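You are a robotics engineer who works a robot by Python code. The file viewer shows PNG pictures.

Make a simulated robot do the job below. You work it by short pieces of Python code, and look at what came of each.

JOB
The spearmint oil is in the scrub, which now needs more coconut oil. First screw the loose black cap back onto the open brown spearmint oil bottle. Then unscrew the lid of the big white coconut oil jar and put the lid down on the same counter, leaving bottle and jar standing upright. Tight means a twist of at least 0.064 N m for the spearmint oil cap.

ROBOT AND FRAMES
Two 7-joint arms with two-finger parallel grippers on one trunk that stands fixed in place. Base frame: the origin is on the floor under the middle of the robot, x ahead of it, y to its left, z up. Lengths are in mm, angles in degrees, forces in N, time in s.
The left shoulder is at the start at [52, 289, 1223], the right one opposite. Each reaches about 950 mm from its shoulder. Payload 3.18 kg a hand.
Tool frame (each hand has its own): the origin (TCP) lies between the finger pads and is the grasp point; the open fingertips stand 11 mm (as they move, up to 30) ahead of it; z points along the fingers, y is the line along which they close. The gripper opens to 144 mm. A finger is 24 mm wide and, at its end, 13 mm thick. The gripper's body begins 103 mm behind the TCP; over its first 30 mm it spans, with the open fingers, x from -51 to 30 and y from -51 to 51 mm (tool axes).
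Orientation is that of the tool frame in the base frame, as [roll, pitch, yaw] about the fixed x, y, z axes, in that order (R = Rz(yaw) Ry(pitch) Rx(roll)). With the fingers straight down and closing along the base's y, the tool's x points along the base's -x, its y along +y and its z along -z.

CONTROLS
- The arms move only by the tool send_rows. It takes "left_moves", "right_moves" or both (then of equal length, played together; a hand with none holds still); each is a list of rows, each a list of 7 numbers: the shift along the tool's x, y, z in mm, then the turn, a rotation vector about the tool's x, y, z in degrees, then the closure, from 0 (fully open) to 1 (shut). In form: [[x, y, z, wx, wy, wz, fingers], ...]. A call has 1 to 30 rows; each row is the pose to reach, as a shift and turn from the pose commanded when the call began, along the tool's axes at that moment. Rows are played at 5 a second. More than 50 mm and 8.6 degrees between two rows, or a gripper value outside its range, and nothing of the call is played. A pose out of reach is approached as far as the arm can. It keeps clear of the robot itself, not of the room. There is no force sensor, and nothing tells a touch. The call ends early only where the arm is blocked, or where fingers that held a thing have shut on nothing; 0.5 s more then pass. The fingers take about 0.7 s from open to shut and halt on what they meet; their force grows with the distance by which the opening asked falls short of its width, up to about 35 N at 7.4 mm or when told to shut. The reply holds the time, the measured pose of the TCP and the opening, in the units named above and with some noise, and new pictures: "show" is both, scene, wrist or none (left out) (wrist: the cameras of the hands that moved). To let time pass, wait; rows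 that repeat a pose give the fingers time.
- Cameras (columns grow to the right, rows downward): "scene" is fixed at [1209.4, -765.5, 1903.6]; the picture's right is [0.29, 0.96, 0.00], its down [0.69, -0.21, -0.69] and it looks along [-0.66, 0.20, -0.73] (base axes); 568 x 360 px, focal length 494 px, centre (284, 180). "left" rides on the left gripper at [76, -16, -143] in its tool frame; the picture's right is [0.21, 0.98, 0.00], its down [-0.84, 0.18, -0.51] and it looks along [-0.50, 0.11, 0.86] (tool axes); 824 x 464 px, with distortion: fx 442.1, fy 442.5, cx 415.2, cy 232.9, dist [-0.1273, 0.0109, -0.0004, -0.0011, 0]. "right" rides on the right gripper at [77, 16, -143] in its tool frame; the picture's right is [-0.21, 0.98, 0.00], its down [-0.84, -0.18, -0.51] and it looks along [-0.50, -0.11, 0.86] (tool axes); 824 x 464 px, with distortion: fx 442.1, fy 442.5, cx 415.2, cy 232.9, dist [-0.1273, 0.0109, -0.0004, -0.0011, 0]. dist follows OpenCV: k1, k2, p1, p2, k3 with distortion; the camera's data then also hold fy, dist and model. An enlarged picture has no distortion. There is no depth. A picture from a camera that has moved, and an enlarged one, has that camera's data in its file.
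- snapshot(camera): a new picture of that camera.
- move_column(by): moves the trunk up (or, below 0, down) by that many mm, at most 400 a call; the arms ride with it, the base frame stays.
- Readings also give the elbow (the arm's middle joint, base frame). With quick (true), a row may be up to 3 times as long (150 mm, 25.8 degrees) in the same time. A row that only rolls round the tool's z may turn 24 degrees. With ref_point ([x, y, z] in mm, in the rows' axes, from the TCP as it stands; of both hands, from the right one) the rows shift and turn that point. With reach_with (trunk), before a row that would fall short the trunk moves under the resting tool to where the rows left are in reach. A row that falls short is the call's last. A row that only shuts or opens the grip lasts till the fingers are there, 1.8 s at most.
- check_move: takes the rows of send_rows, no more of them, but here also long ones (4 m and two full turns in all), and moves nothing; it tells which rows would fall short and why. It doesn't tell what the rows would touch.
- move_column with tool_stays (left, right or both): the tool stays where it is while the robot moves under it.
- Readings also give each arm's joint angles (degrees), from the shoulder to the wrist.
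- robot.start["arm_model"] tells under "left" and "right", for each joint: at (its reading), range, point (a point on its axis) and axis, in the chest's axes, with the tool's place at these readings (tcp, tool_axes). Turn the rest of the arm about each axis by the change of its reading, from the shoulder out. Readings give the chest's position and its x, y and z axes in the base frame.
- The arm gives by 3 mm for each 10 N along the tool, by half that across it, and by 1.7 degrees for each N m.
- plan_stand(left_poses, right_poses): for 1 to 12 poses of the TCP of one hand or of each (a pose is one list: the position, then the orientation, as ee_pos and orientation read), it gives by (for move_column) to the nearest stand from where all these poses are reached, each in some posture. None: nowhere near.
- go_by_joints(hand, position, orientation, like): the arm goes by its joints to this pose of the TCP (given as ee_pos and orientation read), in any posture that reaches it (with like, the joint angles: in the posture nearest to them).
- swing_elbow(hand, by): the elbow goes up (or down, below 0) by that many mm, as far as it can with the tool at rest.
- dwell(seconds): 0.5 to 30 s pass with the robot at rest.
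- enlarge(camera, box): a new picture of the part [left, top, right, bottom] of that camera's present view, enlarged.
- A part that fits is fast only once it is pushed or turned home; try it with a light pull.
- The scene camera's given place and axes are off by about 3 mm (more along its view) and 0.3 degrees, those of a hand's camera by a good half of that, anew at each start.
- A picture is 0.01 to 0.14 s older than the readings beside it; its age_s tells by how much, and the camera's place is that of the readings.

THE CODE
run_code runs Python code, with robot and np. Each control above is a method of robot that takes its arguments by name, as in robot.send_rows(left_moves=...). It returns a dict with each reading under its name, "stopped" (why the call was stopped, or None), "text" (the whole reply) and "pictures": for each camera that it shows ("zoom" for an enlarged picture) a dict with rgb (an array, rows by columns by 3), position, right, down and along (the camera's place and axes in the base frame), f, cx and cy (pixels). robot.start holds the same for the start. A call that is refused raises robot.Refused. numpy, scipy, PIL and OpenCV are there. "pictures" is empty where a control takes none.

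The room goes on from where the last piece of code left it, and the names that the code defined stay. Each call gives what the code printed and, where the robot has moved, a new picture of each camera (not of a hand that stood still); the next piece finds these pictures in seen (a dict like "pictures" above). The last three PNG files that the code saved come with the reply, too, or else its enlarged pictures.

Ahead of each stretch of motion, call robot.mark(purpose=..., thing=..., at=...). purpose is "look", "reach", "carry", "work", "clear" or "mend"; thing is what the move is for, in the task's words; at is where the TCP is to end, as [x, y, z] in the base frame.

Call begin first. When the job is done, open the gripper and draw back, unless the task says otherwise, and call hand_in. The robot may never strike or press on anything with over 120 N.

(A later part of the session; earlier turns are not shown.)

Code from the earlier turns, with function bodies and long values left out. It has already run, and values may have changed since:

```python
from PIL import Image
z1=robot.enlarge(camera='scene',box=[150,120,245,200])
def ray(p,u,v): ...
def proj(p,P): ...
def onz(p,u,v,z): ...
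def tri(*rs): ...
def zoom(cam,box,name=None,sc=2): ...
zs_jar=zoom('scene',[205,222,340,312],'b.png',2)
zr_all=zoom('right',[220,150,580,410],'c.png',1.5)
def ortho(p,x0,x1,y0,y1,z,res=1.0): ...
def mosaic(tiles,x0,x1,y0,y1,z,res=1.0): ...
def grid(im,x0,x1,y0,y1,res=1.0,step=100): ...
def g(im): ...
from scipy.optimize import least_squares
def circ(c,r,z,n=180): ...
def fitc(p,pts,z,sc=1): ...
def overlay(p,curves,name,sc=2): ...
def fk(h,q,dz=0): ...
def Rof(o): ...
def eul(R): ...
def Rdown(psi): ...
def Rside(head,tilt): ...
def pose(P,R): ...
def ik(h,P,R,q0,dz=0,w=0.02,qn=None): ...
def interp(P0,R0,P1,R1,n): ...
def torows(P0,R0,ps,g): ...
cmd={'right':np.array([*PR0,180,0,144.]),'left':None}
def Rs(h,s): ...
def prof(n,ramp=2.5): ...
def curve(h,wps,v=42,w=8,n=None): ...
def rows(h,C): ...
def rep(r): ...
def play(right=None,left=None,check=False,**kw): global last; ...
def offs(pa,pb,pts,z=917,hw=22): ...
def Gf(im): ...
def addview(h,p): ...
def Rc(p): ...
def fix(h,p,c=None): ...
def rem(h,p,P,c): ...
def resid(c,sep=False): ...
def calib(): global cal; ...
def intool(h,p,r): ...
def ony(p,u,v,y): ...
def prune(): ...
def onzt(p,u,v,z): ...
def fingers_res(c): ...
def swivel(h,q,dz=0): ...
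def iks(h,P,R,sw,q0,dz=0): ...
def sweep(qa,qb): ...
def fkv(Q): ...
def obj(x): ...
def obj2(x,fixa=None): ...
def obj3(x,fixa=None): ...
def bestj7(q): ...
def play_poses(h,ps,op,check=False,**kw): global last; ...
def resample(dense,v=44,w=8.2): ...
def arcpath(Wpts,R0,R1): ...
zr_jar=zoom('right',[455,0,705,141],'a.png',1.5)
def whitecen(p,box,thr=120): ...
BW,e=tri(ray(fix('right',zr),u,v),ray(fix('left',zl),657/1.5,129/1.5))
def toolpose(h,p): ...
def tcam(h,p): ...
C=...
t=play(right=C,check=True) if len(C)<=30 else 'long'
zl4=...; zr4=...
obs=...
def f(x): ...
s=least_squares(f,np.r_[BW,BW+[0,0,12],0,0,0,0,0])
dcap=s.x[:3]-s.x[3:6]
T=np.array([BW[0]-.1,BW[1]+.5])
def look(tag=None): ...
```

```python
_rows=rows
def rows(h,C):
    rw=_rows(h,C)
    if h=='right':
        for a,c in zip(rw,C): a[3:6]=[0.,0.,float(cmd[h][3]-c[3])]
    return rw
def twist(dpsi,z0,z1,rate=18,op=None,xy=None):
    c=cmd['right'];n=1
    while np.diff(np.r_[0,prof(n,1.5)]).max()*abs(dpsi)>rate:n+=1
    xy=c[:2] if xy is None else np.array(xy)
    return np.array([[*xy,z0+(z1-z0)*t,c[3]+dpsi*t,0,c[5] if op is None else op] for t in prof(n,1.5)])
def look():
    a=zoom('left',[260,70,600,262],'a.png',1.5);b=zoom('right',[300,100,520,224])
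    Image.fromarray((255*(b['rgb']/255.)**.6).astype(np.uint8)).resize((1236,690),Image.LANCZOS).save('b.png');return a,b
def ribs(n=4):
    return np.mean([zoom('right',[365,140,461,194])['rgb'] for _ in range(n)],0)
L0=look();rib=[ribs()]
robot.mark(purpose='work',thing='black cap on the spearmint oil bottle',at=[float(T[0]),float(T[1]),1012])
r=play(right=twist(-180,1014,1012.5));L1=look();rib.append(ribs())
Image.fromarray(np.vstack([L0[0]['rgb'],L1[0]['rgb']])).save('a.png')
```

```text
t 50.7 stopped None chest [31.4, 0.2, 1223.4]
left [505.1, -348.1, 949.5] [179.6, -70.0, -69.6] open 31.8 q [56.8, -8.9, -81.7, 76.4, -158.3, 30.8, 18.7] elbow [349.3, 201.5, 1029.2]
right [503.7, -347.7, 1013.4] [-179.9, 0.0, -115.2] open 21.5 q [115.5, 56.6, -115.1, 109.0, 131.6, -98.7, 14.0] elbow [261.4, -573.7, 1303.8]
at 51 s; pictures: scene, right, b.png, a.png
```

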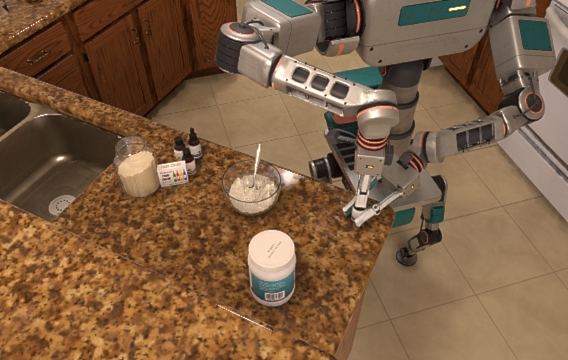

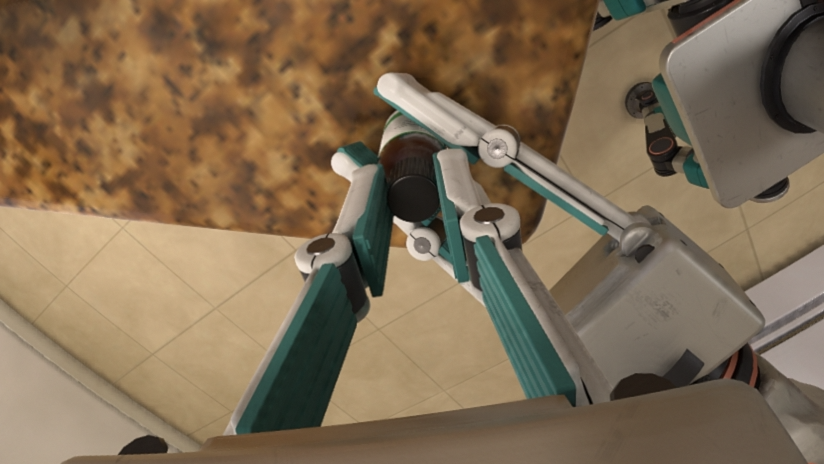

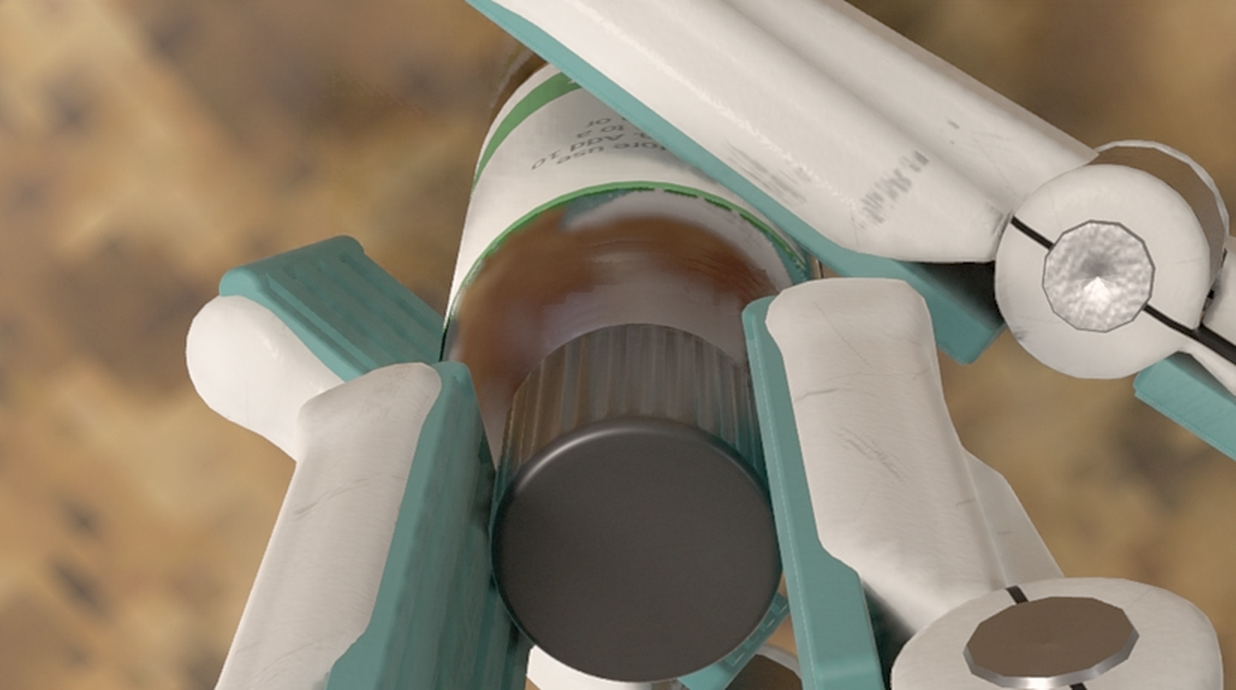

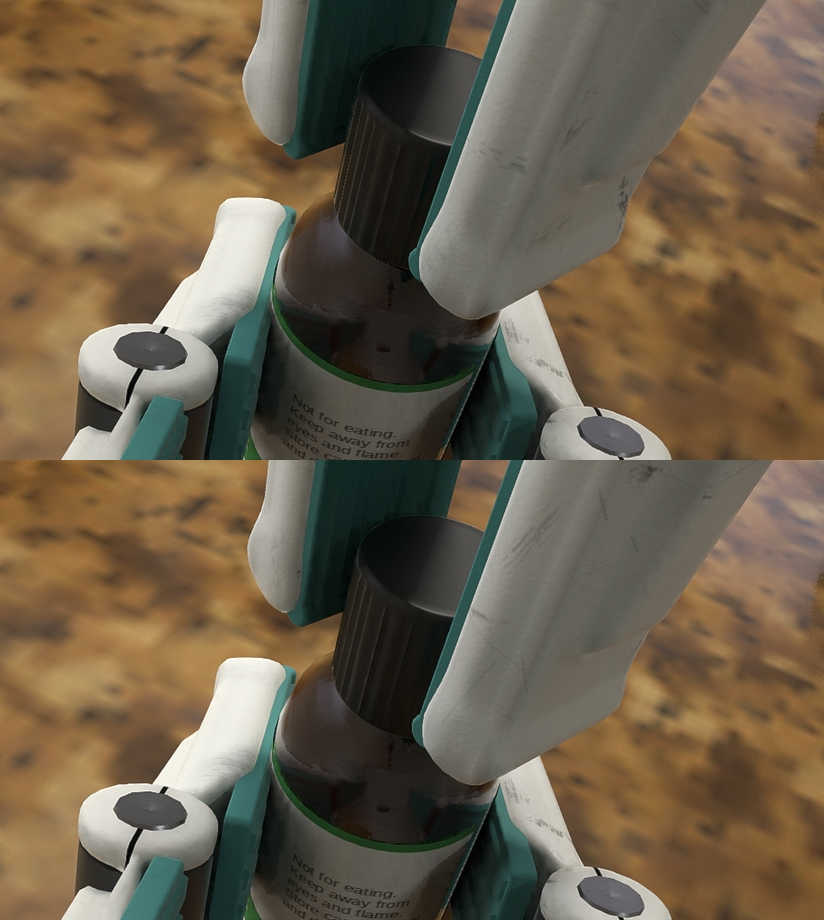

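```python
C=twist(-150,1012.5,1011.3);t=play(right=C,check=True);print(t)
if t.startswith('every'):
    r=play(right=C);L2=look();rib.append(ribs());print([l for l in r['text'].split('\n') if 'allow' in l])
    Image.fromarray(np.vstack([L1[0]['rgb'],L2[0]['rgb']])).save('a.png')
    Image.fromarray(np.vstack([(255*(x[100:380]/255.)**.55).astype(np.uint8) for x in rib])).save('c.png')
```

```text
every row is in reach
t 53.1 stopped None chest [31.5, 0.5, 1223.9]
left [505.1, -348.1, 949.5] [179.9, -69.9, -69.7] open 31.8 q [56.9, -8.9, -81.8, 76.3, -158.3, 30.9, 18.7] elbow [349.3, 200.3, 1029.9]
right [504.8, -347.2, 1012.8] [-179.8, 0.1, 94.7] open 21.5 q [125.0, 53.0, -128.3, 108.8, 132.7, -89.5, 158.5] elbow [257.9, -567.3, 1339.7]
["right joints allow a turn about the tool's z of: [20.0, -360.0]"]
at 53 s; pictures: scene, right, b.png, a.png, c.png
```

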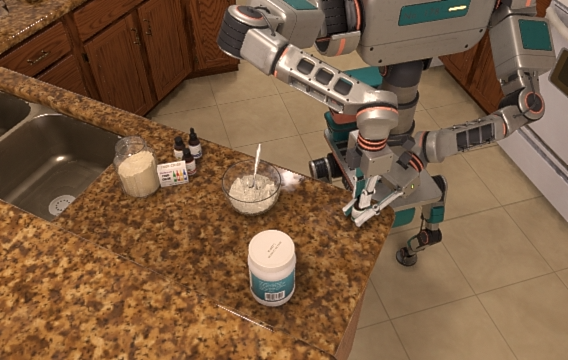

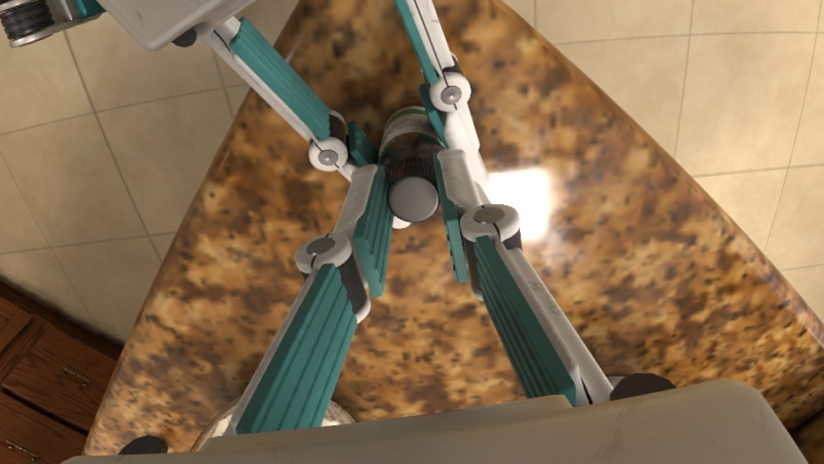

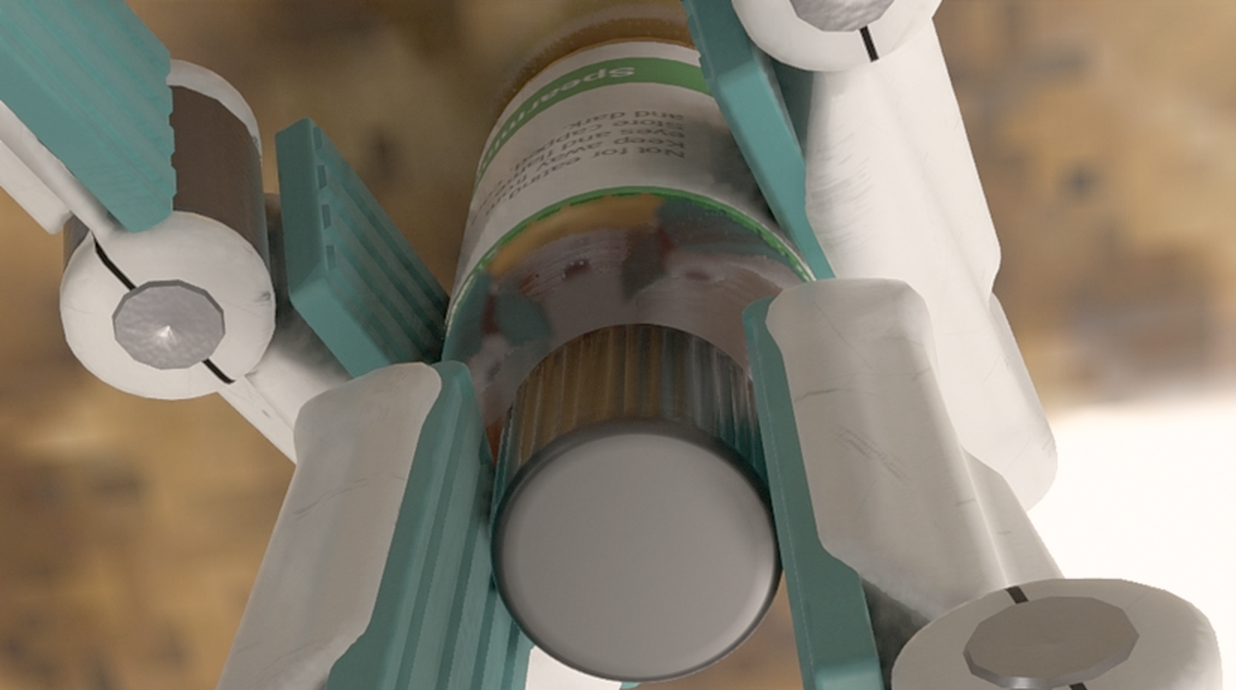

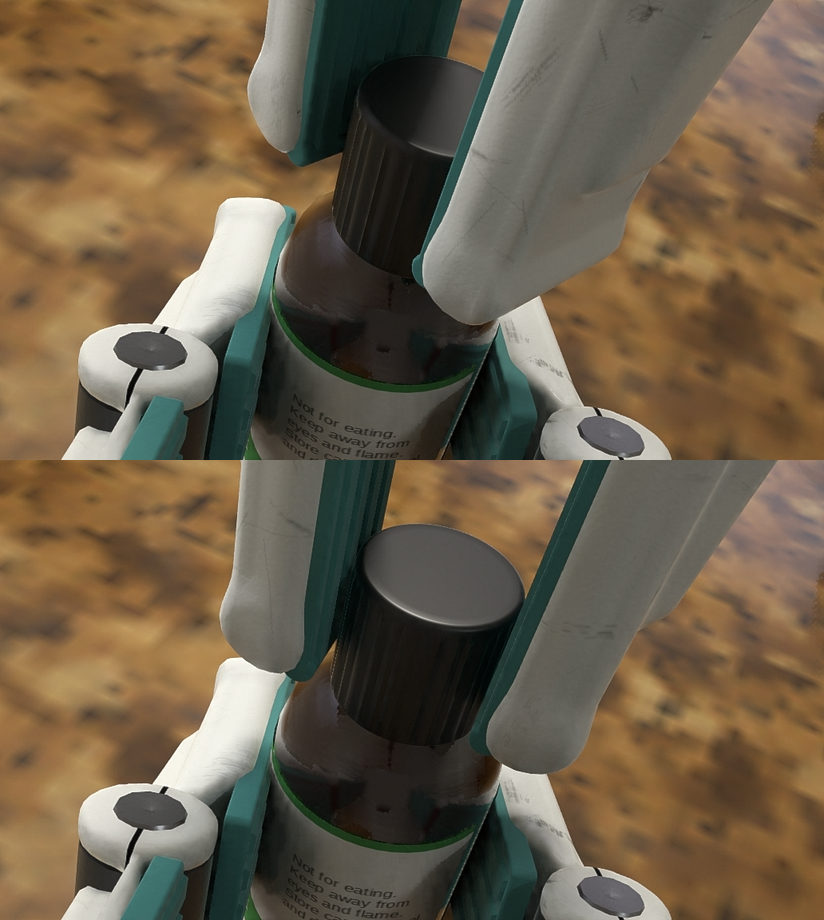

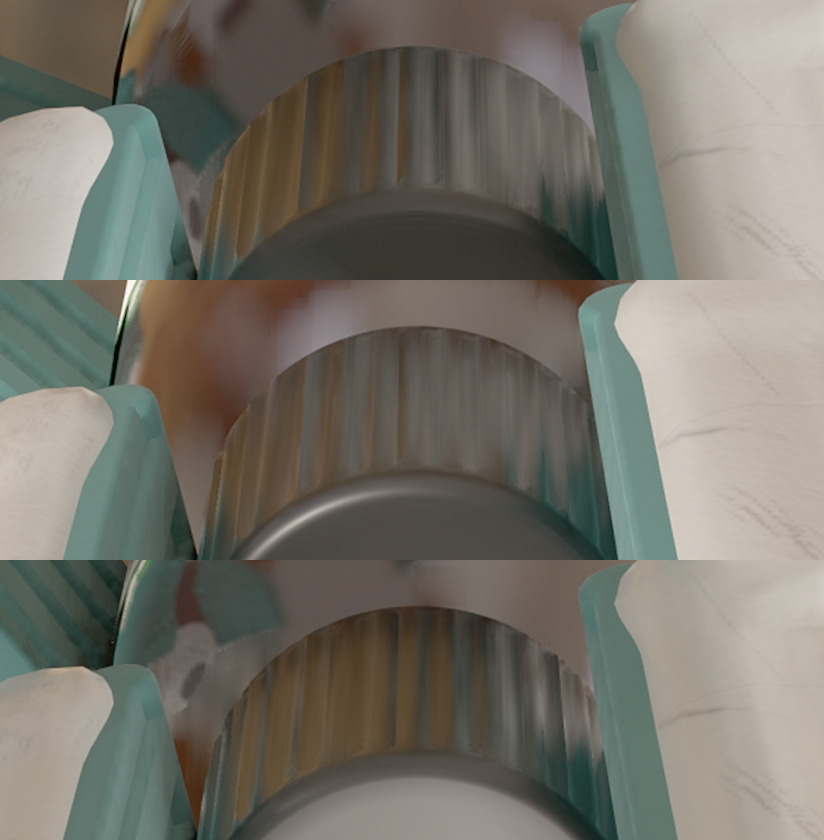

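```python
def lribs(n=5): return np.mean([zoom('left',[360,95,520,185])['rgb'] for _ in range(n)],0)
la=lribs()
C=np.array([[*T,1011.3,p,0,16] for p in (90,85,81.5)]);t=play(right=C,check=True);print(t)
if t.startswith('every'):
    r=play(right=C);lb=lribs();rib.append(ribs());L3=look()
    Image.fromarray(np.vstack([(255*(x/255.)**.5).astype(np.uint8) for x in (la,lb)])).save('a.png')
    Image.fromarray(np.vstack([L2[0]['rgb'],L3[0]['rgb']])).save('b.png')
    Image.fromarray(np.vstack([(255*(x[100:380]/255.)**.55).astype(np.uint8) for x in rib[-2:]])).save('c.png')
```

```text
every row is in reach
t 54.3 stopped None chest [31.6, 0.5, 1223.9]
left [505.0, -348.2, 949.5] [-180.0, -69.9, -70.0] open 31.8 q [56.9, -8.9, -81.8, 76.4, -158.3, 30.9, 18.7] elbow [349.3, 200.3, 1029.9]
right [504.7, -347.4, 1012.7] [-179.9, 0.0, 81.4] open 21.5 q [126.8, 52.2, -130.9, 108.9, 133.0, -87.6, 170.7] elbow [258.9, -561.4, 1349.1]
at 54 s; pictures: scene, right, a.png, b.png, c.png
```

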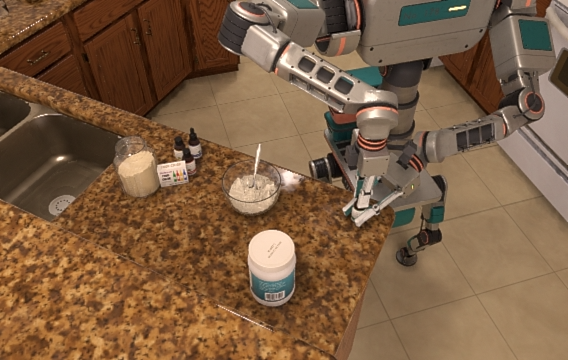

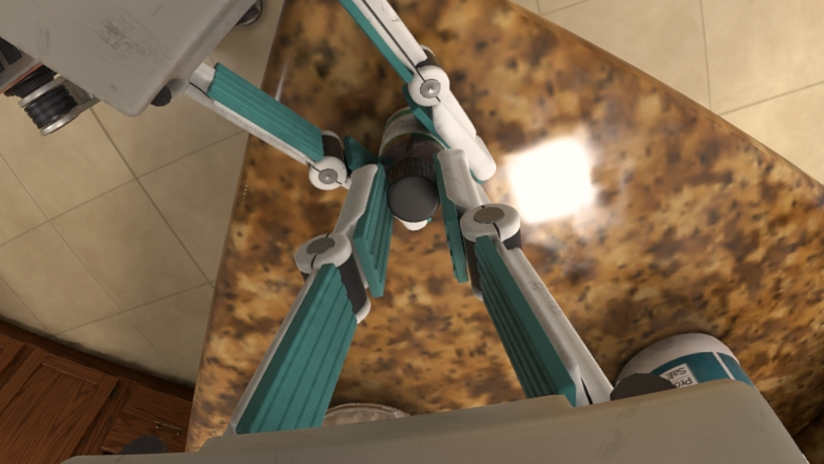

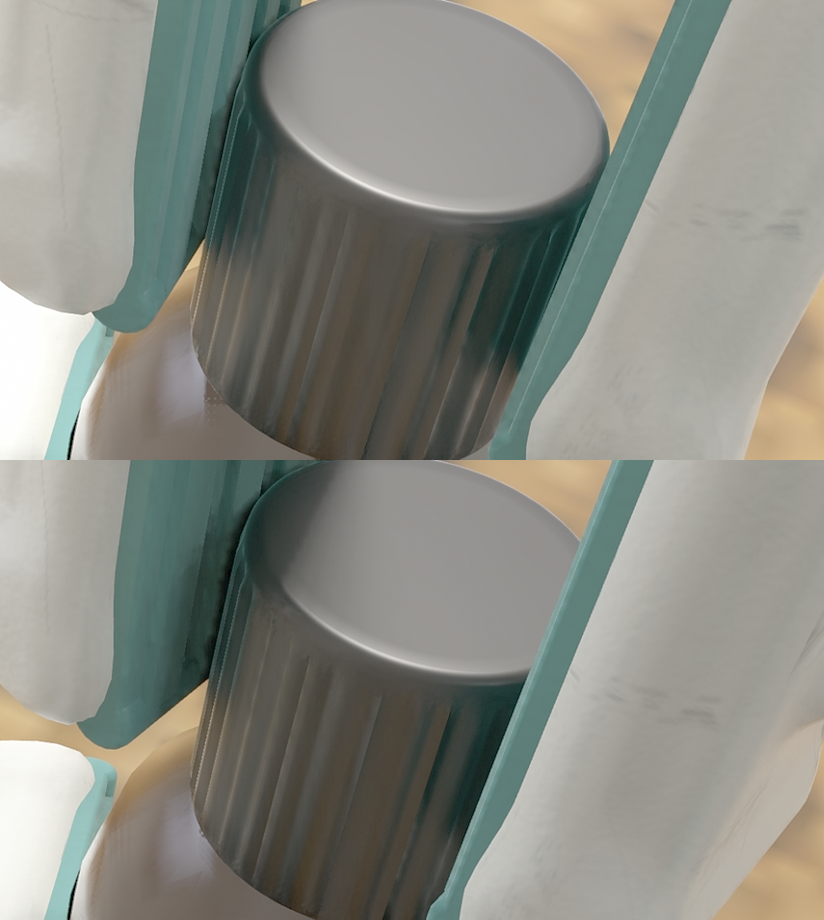

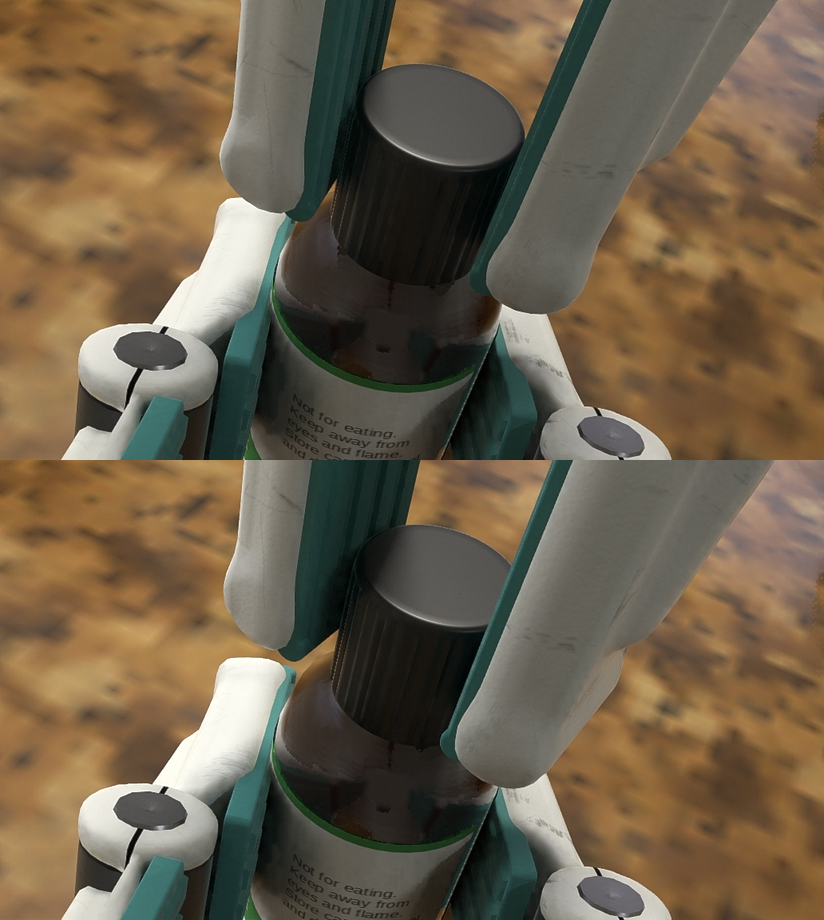

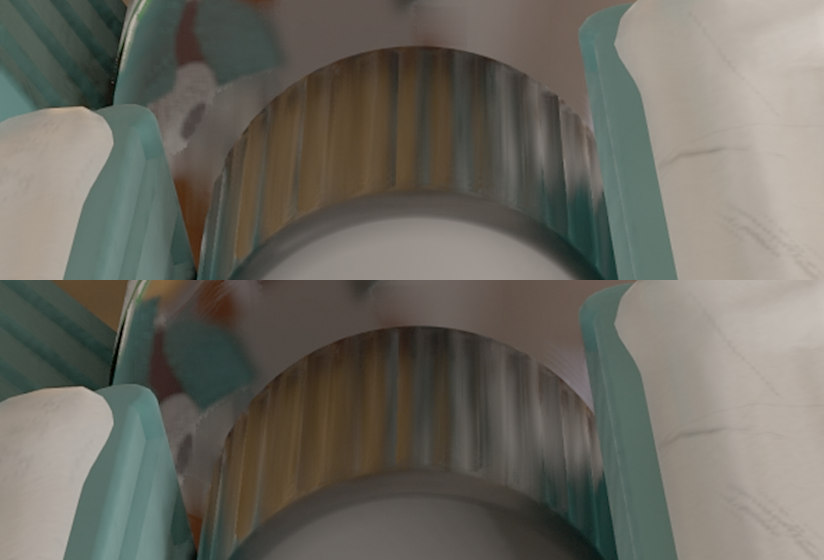

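```python
c0=cmd['right'].copy()
C=[[*T,1012,81.5,0,34]]+[[*T,1012.5,81.5+140*t,0,34] for t in prof(8,1.5)]+[[*T,1012.5,221.5,0,16]]+[[*T,1012-.8*t,221.5-110*t,0,16] for t in prof(9,1.5)]
C=np.array(C);t=play(right=C,check=True);print(t,np.abs(np.diff(C[:,3])).max())
if t.startswith('every'):
    r=play(right=C);lc=lribs();rib.append(ribs());L4=look()
    Image.fromarray(np.vstack([(255*(x/255.)**.5).astype(np.uint8) for x in (lb,lc)])).save('a.png')
    Image.fromarray(np.vstack([L3[0]['rgb'],L4[0]['rgb']])).save('c.png')
```

```text
every row is in reach 21.0
t 59.8 stopped None chest [31.6, 0.2, 1223.6]
left [504.7, -347.9, 949.5] [179.9, -69.9, -70.2] open 31.8 q [57.3, -8.7, -82.1, 76.4, -157.2, 30.3, 18.3] elbow [352.8, 204.9, 1028.8]
right [505.2, -347.3, 1010.9] [180.0, -0.1, 111.9] open 21.4 q [122.3, 54.3, -124.7, 109.0, 132.0, -91.9, 142.9] elbow [260.6, -567.8, 1330.7]
at 60 s; pictures: scene, right, b.png, a.png, c.png
```

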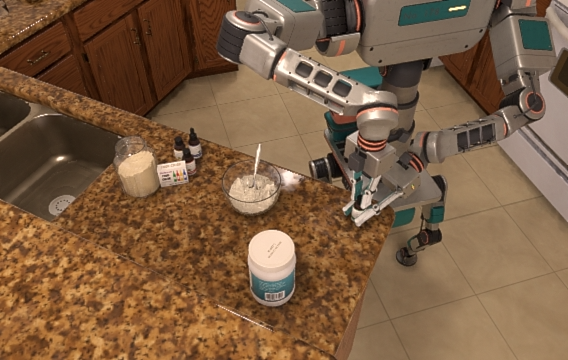

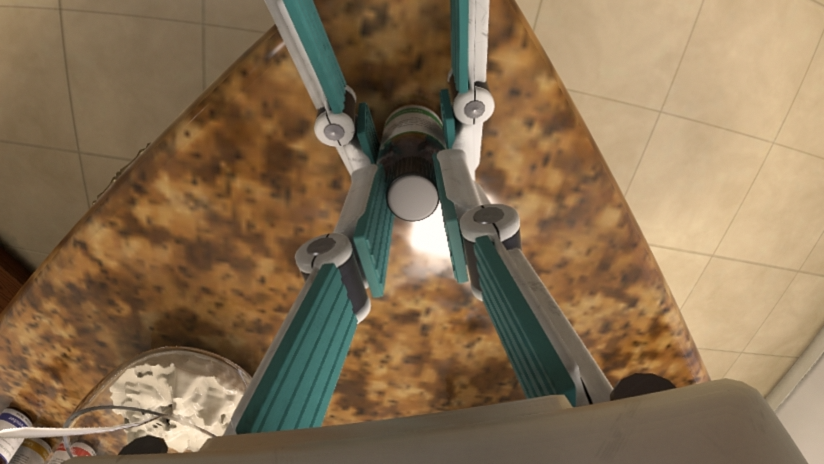

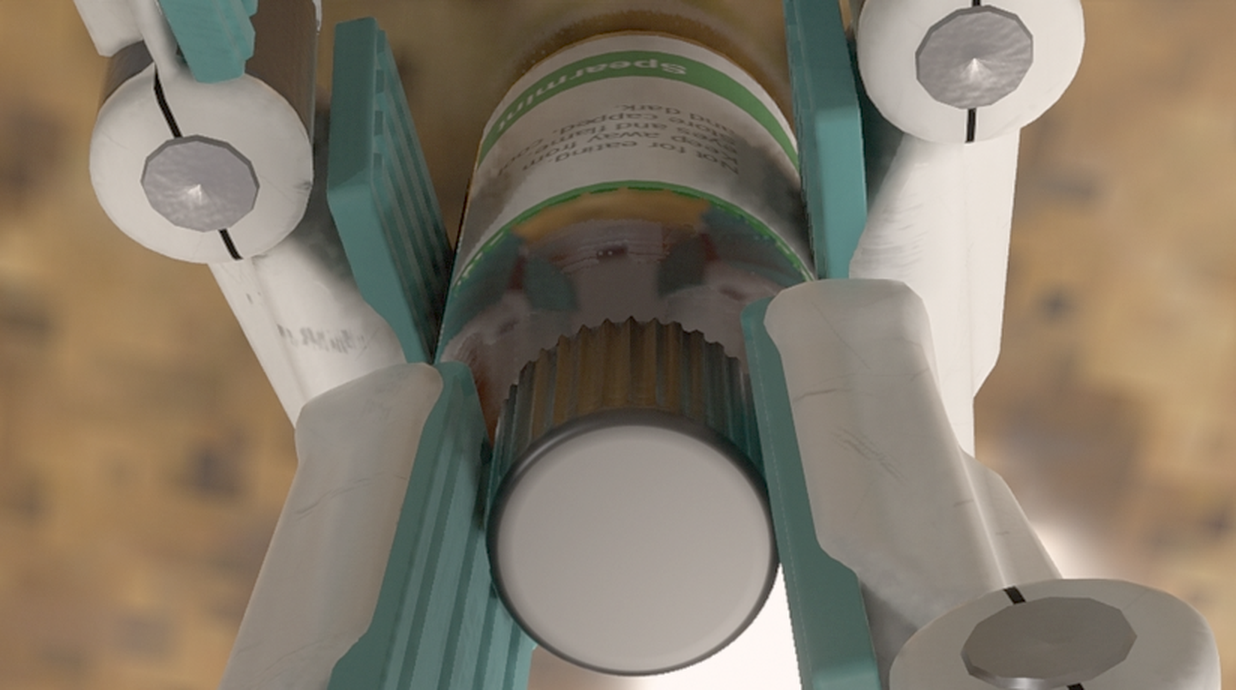

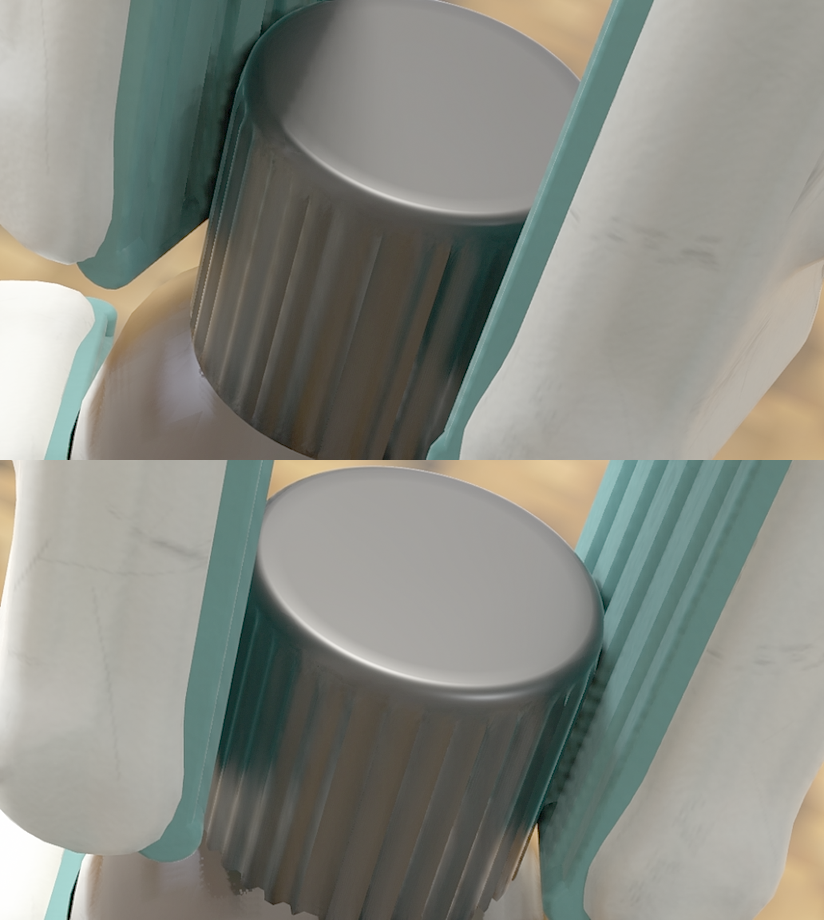

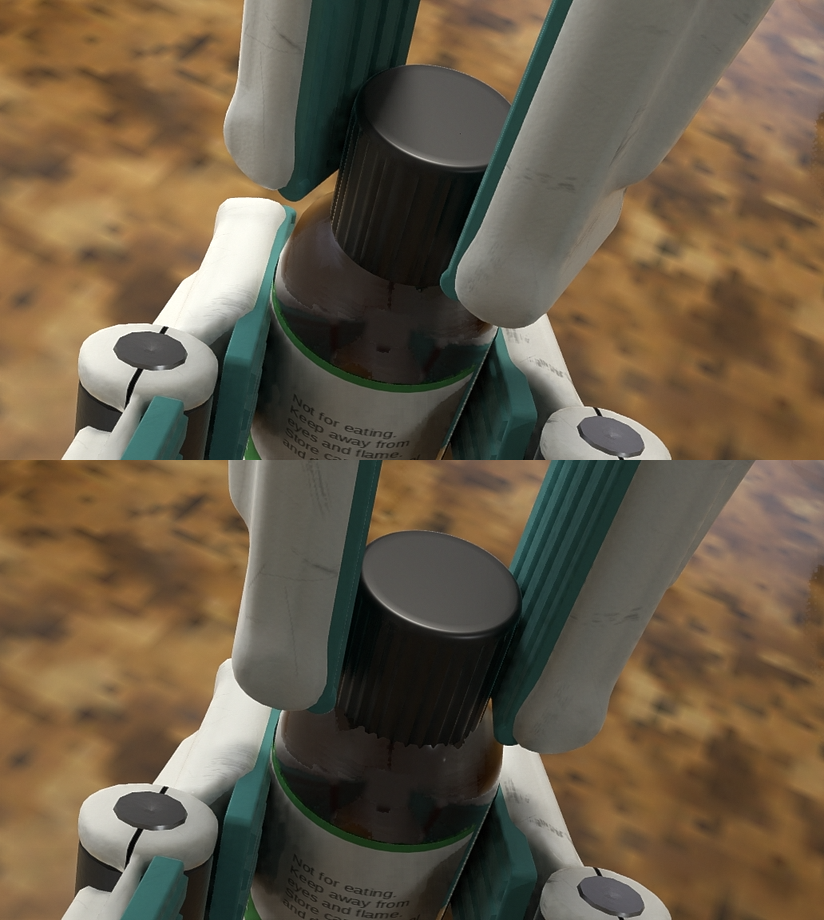

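```python
def lribs2(n=5): return np.mean([zoom('left',[355,130,515,220])['rgb'] for _ in range(n)],0)
la=lribs2()
C=np.array([[*T,1011,p,0,16] for p in (106,98,91,86.5)])
r=play(right=C);lb=lribs2();rib.append(ribs());L5=look()
Image.fromarray(np.vstack([(255*(x/255.)**.5).astype(np.uint8) for x in (la,lb)])).save('a.png')
Image.fromarray(np.vstack([L4[0]['rgb'],L5[0]['rgb']])).save('b.png')
Image.fromarray(np.vstack([(255*(x[100:380]/255.)**.55).astype(np.uint8) for x in rib[-2:]])).save('c.png')
```

```text
t 61.1 stopped None chest [31.7, 0.3, 1223.6]
left [504.8, -348.5, 950.0] [179.7, -69.9, -69.8] open 31.8 q [57.1, -8.9, -81.8, 76.4, -157.8, 30.7, 18.5] elbow [347.8, 201.1, 1032.1]
right [505.2, -347.2, 1011.3] [-179.7, 0.0, 86.8] open 21.4 q [125.6, 52.8, -129.3, 108.8, 132.8, -88.8, 165.8] elbow [260.6, -564.2, 1346.2]
at 61 s; pictures: scene, right, a.png, b.png, c.png
```

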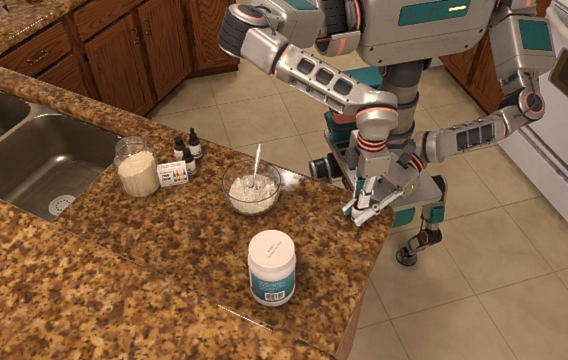

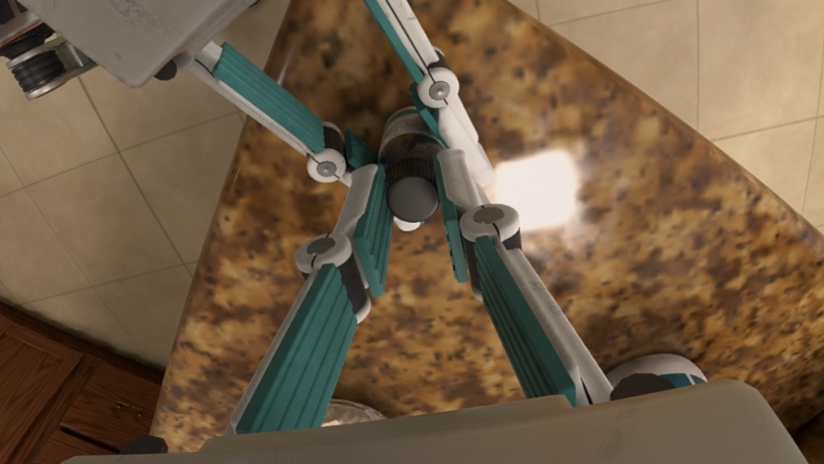

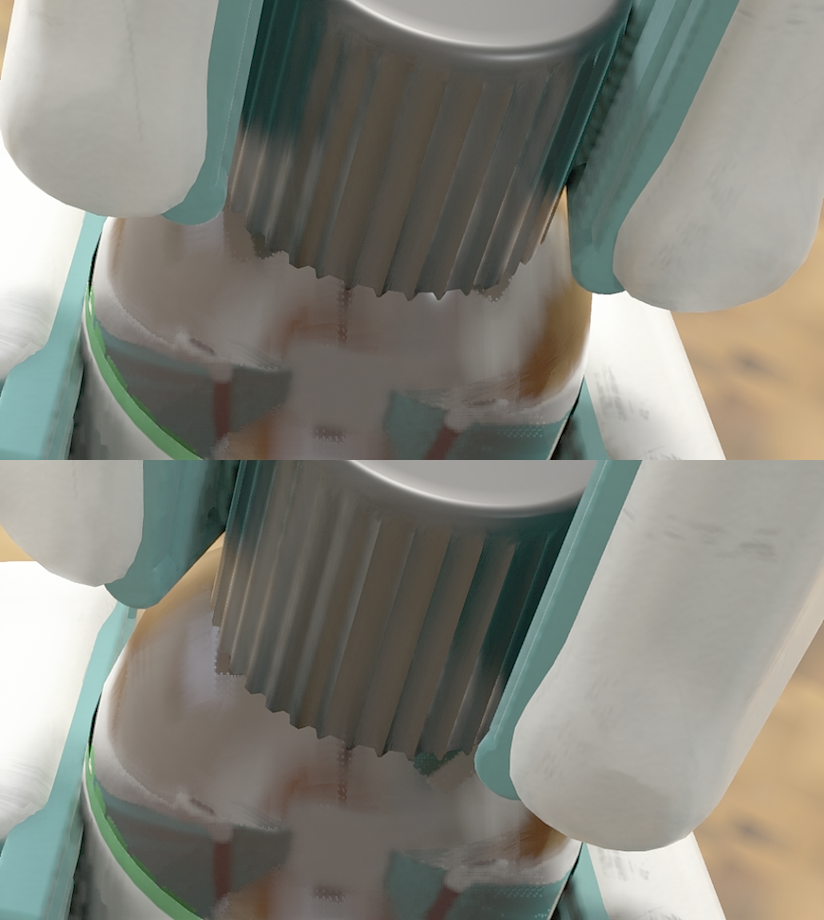

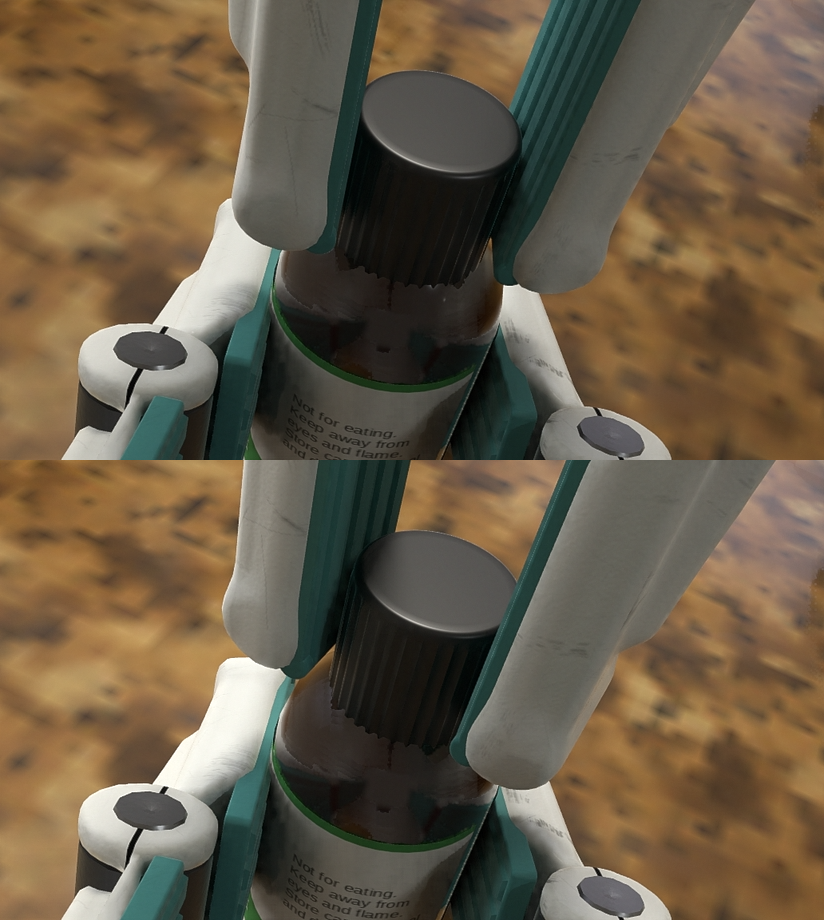

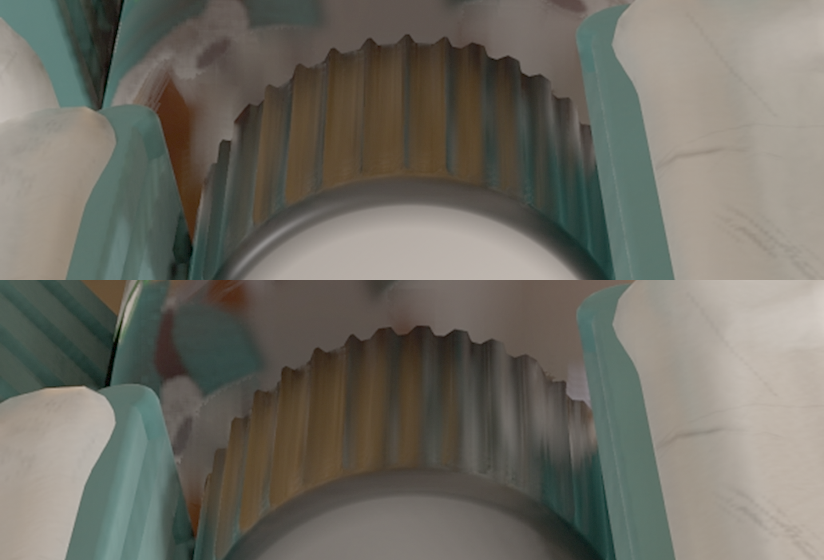

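```python
obsj=[('right',zr_jar,1.5,0,[(297,520),(320,558),(400,591),(540,606),(700,593),(800,556),(849,503)]),
('scene',zs_jar,2,0,[(377,215),(745,210),(562,63),(440,103),(690,105)]),
('right',zr_jar,1.5,1,[(312,400),(370,355),(480,315),(610,302),(740,316),(830,358)]),
('scene',zs_jar,2,1,[(562,406),(450,374),(680,370)])]
def f(x): return np.array([np.linalg.norm(onz(fix(h,p),u/sc,v/sc,x[2+k])[:2]-x[:2])-x[4] for h,p,sc,k,pts in obsj for u,v in pts])
s=least_squares(f,[631,-610,1065,1047,47]);print(s.x,s.fun.std());J=s.x.copy()
Bf=np.array([503.,-809.])
PLj=np.array([506.5,-352,972])
L=np.vstack([[*cmd['left'][:5],70],curve('left',[[*PLj,-70,10,20]],n=5)]);L[1:,5]=144
C=curve('right',[[505,-352,1050,86.5,0,16],[507,-440,1085,82,0,16],[507,-700,1085,62,0,16],[*(Bf+[0,8]),1055,55,0,16],[*Bf,1030,55,0,16]],v=40)
C=np.vstack([C[:-2],[[*Bf,z,55,0,16] for z in (1038,1025,1017,1012.5,1011)]])
print(C[:,:4].round(0))
C=np.vstack([np.tile(cmd['right'],(2,1)),C]);L=np.vstack([L,np.tile(L[-1],(len(C)-len(L),1))])
t=play(right=C,left=L,check=True);print(t,len(C))
if t.startswith('every'):
    robot.mark(purpose='carry',thing='capped spearmint oil bottle',at=[*Bf,1011])
    r=play(right=C,left=L)
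    zs6=zoom('scene',[135,222,215,273],'a.png',2)
```

```text
[ 634.3  -610.81 1069.42 1050.1    47.16] 0.6771720583655773
[[ 505. -347. 1019.   86.]
 [ 505. -350. 1042.   86.]
 [ 506. -375. 1069.   86.]
 [ 507. -412. 1082.   84.]
 [ 507. -451. 1085.   81.]
 [ 507. -490. 1085.   79.]
 [ 507. -529. 1085.   76.]
 [ 507. -568. 1085.   73.]
 [ 507. -607. 1085.   69.]
 [ 507. -646. 1085.   66.]
 [ 507. -685. 1085.   63.]
 [ 507. -724. 1083.   60.]
 [ 505. -763. 1075.   57.]
 [ 503. -798. 1058.   55.]
 [ 503. -809. 1038.   55.]
 [ 503. -809. 1025.   55.]
 [ 503. -809. 1017.   55.]
 [ 503. -809. 1012.   55.]
 [ 503. -809. 1011.   55.]]
left hand would fall short: row 5, 6, 7, 8, 9, 10, 11, 12, 13, 14, 15, 16, 17, 18, 19, 20, 21 (row 5: the arm would meet the robot's body; short by 3.0 mm and 1.0 degrees; another posture of the arm reaches the last pose; with reach_with the robot looks for a place from which the rows are in reach) 21
at 61 s; pictures: scene
```

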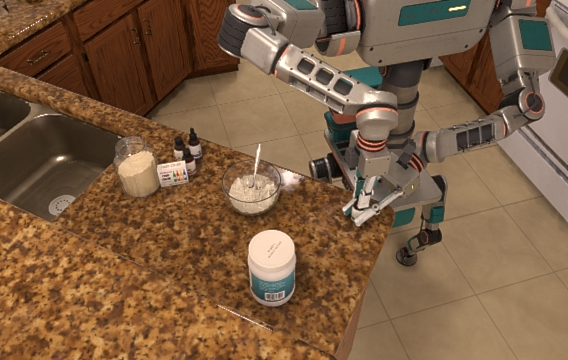

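```python
for hd,tl,z in [(-78,10,972),(-80,12,970),(-75,14,968),(-70,16,965),(-85,10,970)]:
    out=[]
    for ext in (0,15):
        P=np.array([506,-352-ext,z])
        out.append(play(left=curve('left',[[*P,hd,tl,20]],n=6),check=True)[:40])
    print(hd,tl,z,out)
```

```text
-78 10 972 ['every row is in reach', 'every row is in reach']
-80 12 970 ['every row is in reach', 'every row is in reach']
-75 14 968 ['every row is in reach', 'every row is in reach']
-70 16 965 ['every row is in reach', 'left hand would fall short: row 5, 6 (ro']
-85 10 970 ['every row is in reach', 'every row is in reach']
at 61 s; pictures: scene
```

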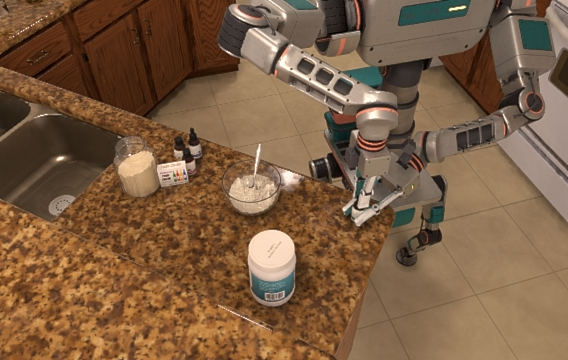

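```python
PLj=np.array([506.,-355,972])
L=np.vstack([[*cmd['left'][:5],70],curve('left',[[*PLj,-78,10,20]],n=6)]);L[1:,5]=144
L=np.vstack([L,np.tile(L[-1],(len(C)-len(L),1))])
t=play(right=C,left=L,check=True);print(t,len(C))
if t.startswith('every'):
    robot.mark(purpose='carry',thing='capped spearmint oil bottle',at=[*Bf,1011])
    r=play(right=C,left=L)
    zs6=zoom('scene',[135,222,215,273]);overlay(fix('scene',zs6),[circ(r['right_ee_pos'],16.5,915.5)],'a.png',2)
```

```text
every row is in reach 21
t 65.9 stopped None chest [31.8, 0.1, 1223.1]
left [504.3, -355.3, 970.5] [-179.6, -79.9, -78.3] open 144.0 q [62.6, -7.5, -89.0, 71.5, -137.7, 7.1, 16.5] elbow [367.8, 212.6, 1054.9]
right [503.7, -810.3, 1011.6] [179.9, -0.1, 55.1] open 21.4 q [106.5, 63.5, -117.3, 32.3, 139.5, -108.1, 126.5] elbow [239.2, -603.3, 1259.2]
at 66 s; pictures: scene, right, left, a.png
```

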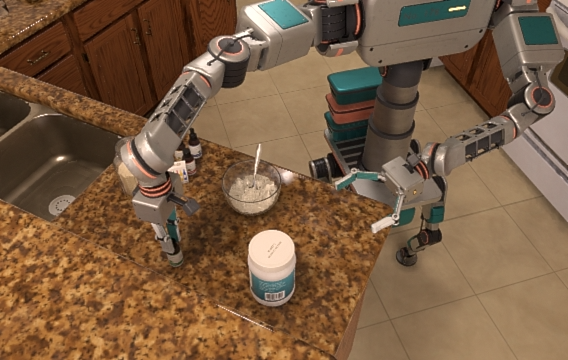

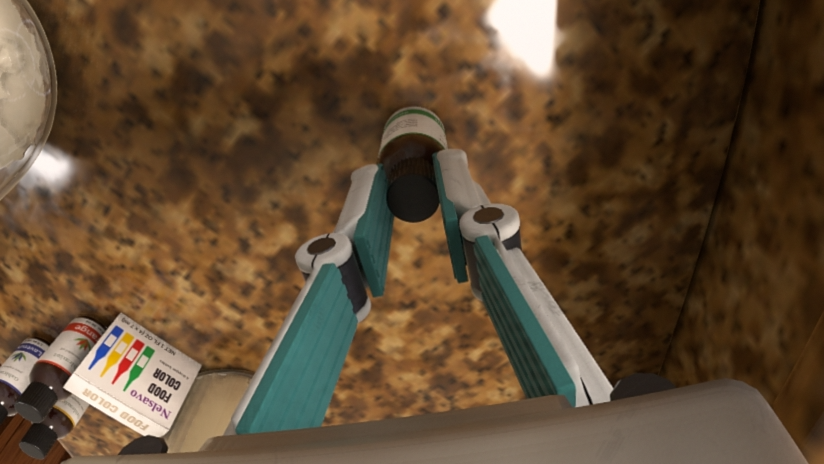

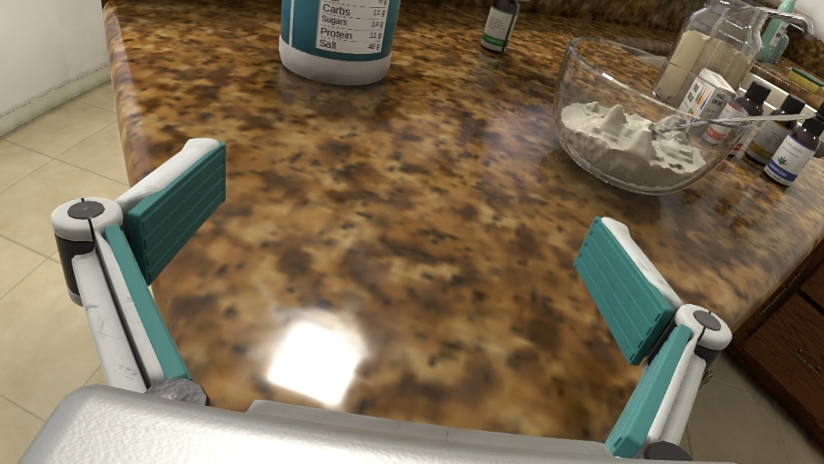

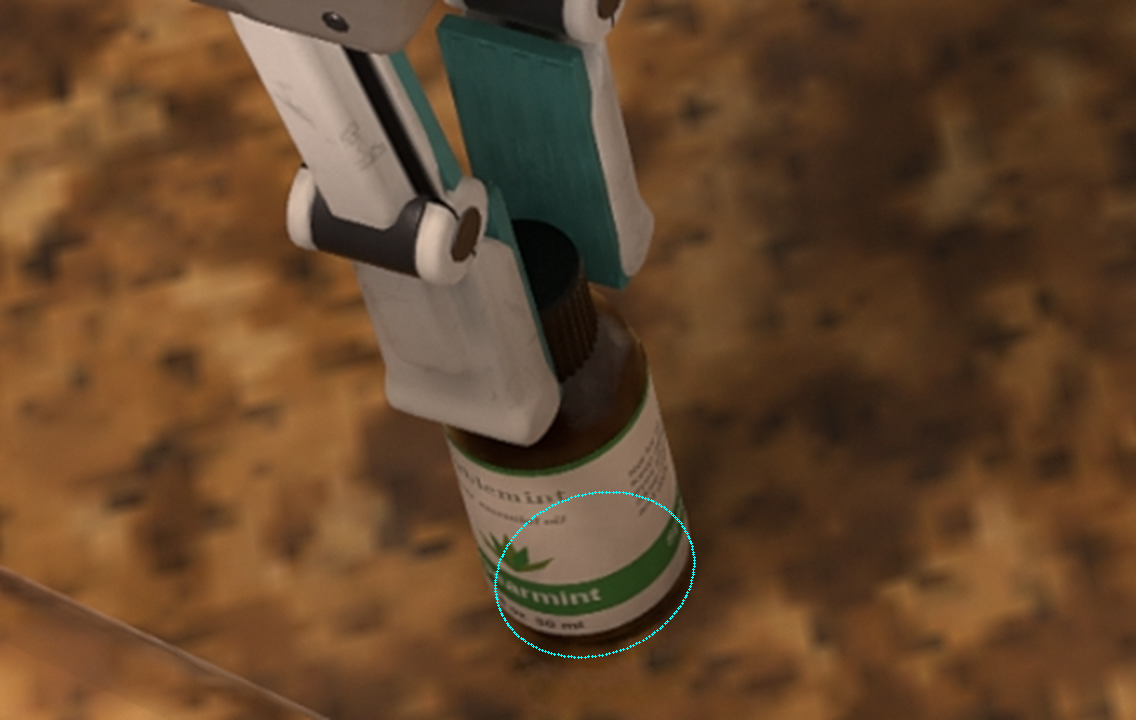

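```python
zoom('left',[440,0,580,80],'c.png',1)
C=np.vstack([[*Bf,1010.3,55,0,16],[*Bf,1010.3,55,0,30],[*Bf,1010.3,55,0,44]])
sv=cmd['right'].copy();cmd['right']=C[-1].copy()
C=np.vstack([C,curve('right',[[502,-806,1050,55,0,48],[535,-725,1128,55,0,90],[610,-633,1134,55,0,124],[*J[:2],1118,55,0,124]],v=35)]);cmd['right']=sv
print(C.round(0))
t=play(right=C,check=True);print(t,len(C))
if t.startswith('every'):
    robot.mark(purpose='clear',thing='capped spearmint oil bottle',at=[502,-806,1050])
    play(right=C[:3])
    robot.mark(purpose='reach',thing='lid of the coconut oil jar',at=[float(J[0]),float(J[1]),1078])
    r=play(right=C[3:])
    zj=zoom('right',[160,40,680,333]);overlay(fix('right',zj),[circ(J,47.2,J[2]),circ(J,47.2,J[3])],'a.png',1.5)
    zoom('scene',[135,222,215,273],'b.png',1.5)
```

```text
[[ 503. -809. 1010.   55.    0.   16.]
 [ 503. -809. 1010.   55.    0.   30.]
 [ 503. -809. 1010.   55.    0.   44.]
 [ 503. -809. 1017.   55.    0.   44.]
 [ 502. -808. 1037.   55.    0.   46.]
 [ 504. -799. 1069.   55.    0.   53.]
 [ 511. -780. 1094.   55.    0.   64.]
 [ 521. -755. 1115.   55.    0.   76.]
 [ 534. -728. 1128.   55.    0.   89.]
 [ 551. -700. 1131.   55.    0.  102.]
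 [ 572. -674. 1133.   55.    0.  113.]
 [ 594. -649. 1134.   55.    0.  122.]
 [ 617. -626. 1132.   55.    0.  124.]
 [ 630. -614. 1122.   55.    0.  124.]
 [ 634. -611. 1118.   55.    0.  124.]]
every row is in reach 15
t 67.0 stopped None chest [31.8, 0.3, 1223.1]
left [504.3, -355.2, 970.5] [-179.6, -80.0, -78.4] open 144.0 q [62.6, -7.5, -89.0, 71.5, -137.7, 7.1, 16.5] elbow [367.8, 212.6, 1054.9]
right [503.8, -810.4, 1009.6] [-180.0, -0.1, 55.1] open 44.5 q [106.3, 63.5, -117.2, 32.3, 139.5, -108.0, 126.5] elbow [236.9, -600.8, 1259.0]
t 70.0 stopped None chest [31.7, 0.2, 1223.1]
left [504.2, -355.2, 970.5] [-179.6, -79.8, -78.2] open 144.0 q [62.5, -7.5, -89.0, 71.5, -137.7, 7.1, 16.5] elbow [367.8, 212.6, 1054.9]
right [633.0, -608.4, 1115.1] [-180.0, 0.0, 55.0] open 121.9 q [113.1, 45.9, -113.7, 39.5, 146.4, -120.4, 157.5] elbow [312.2, -531.0, 1316.4]
at 70 s; pictures: scene, right, c.png, a.png, b.png
```

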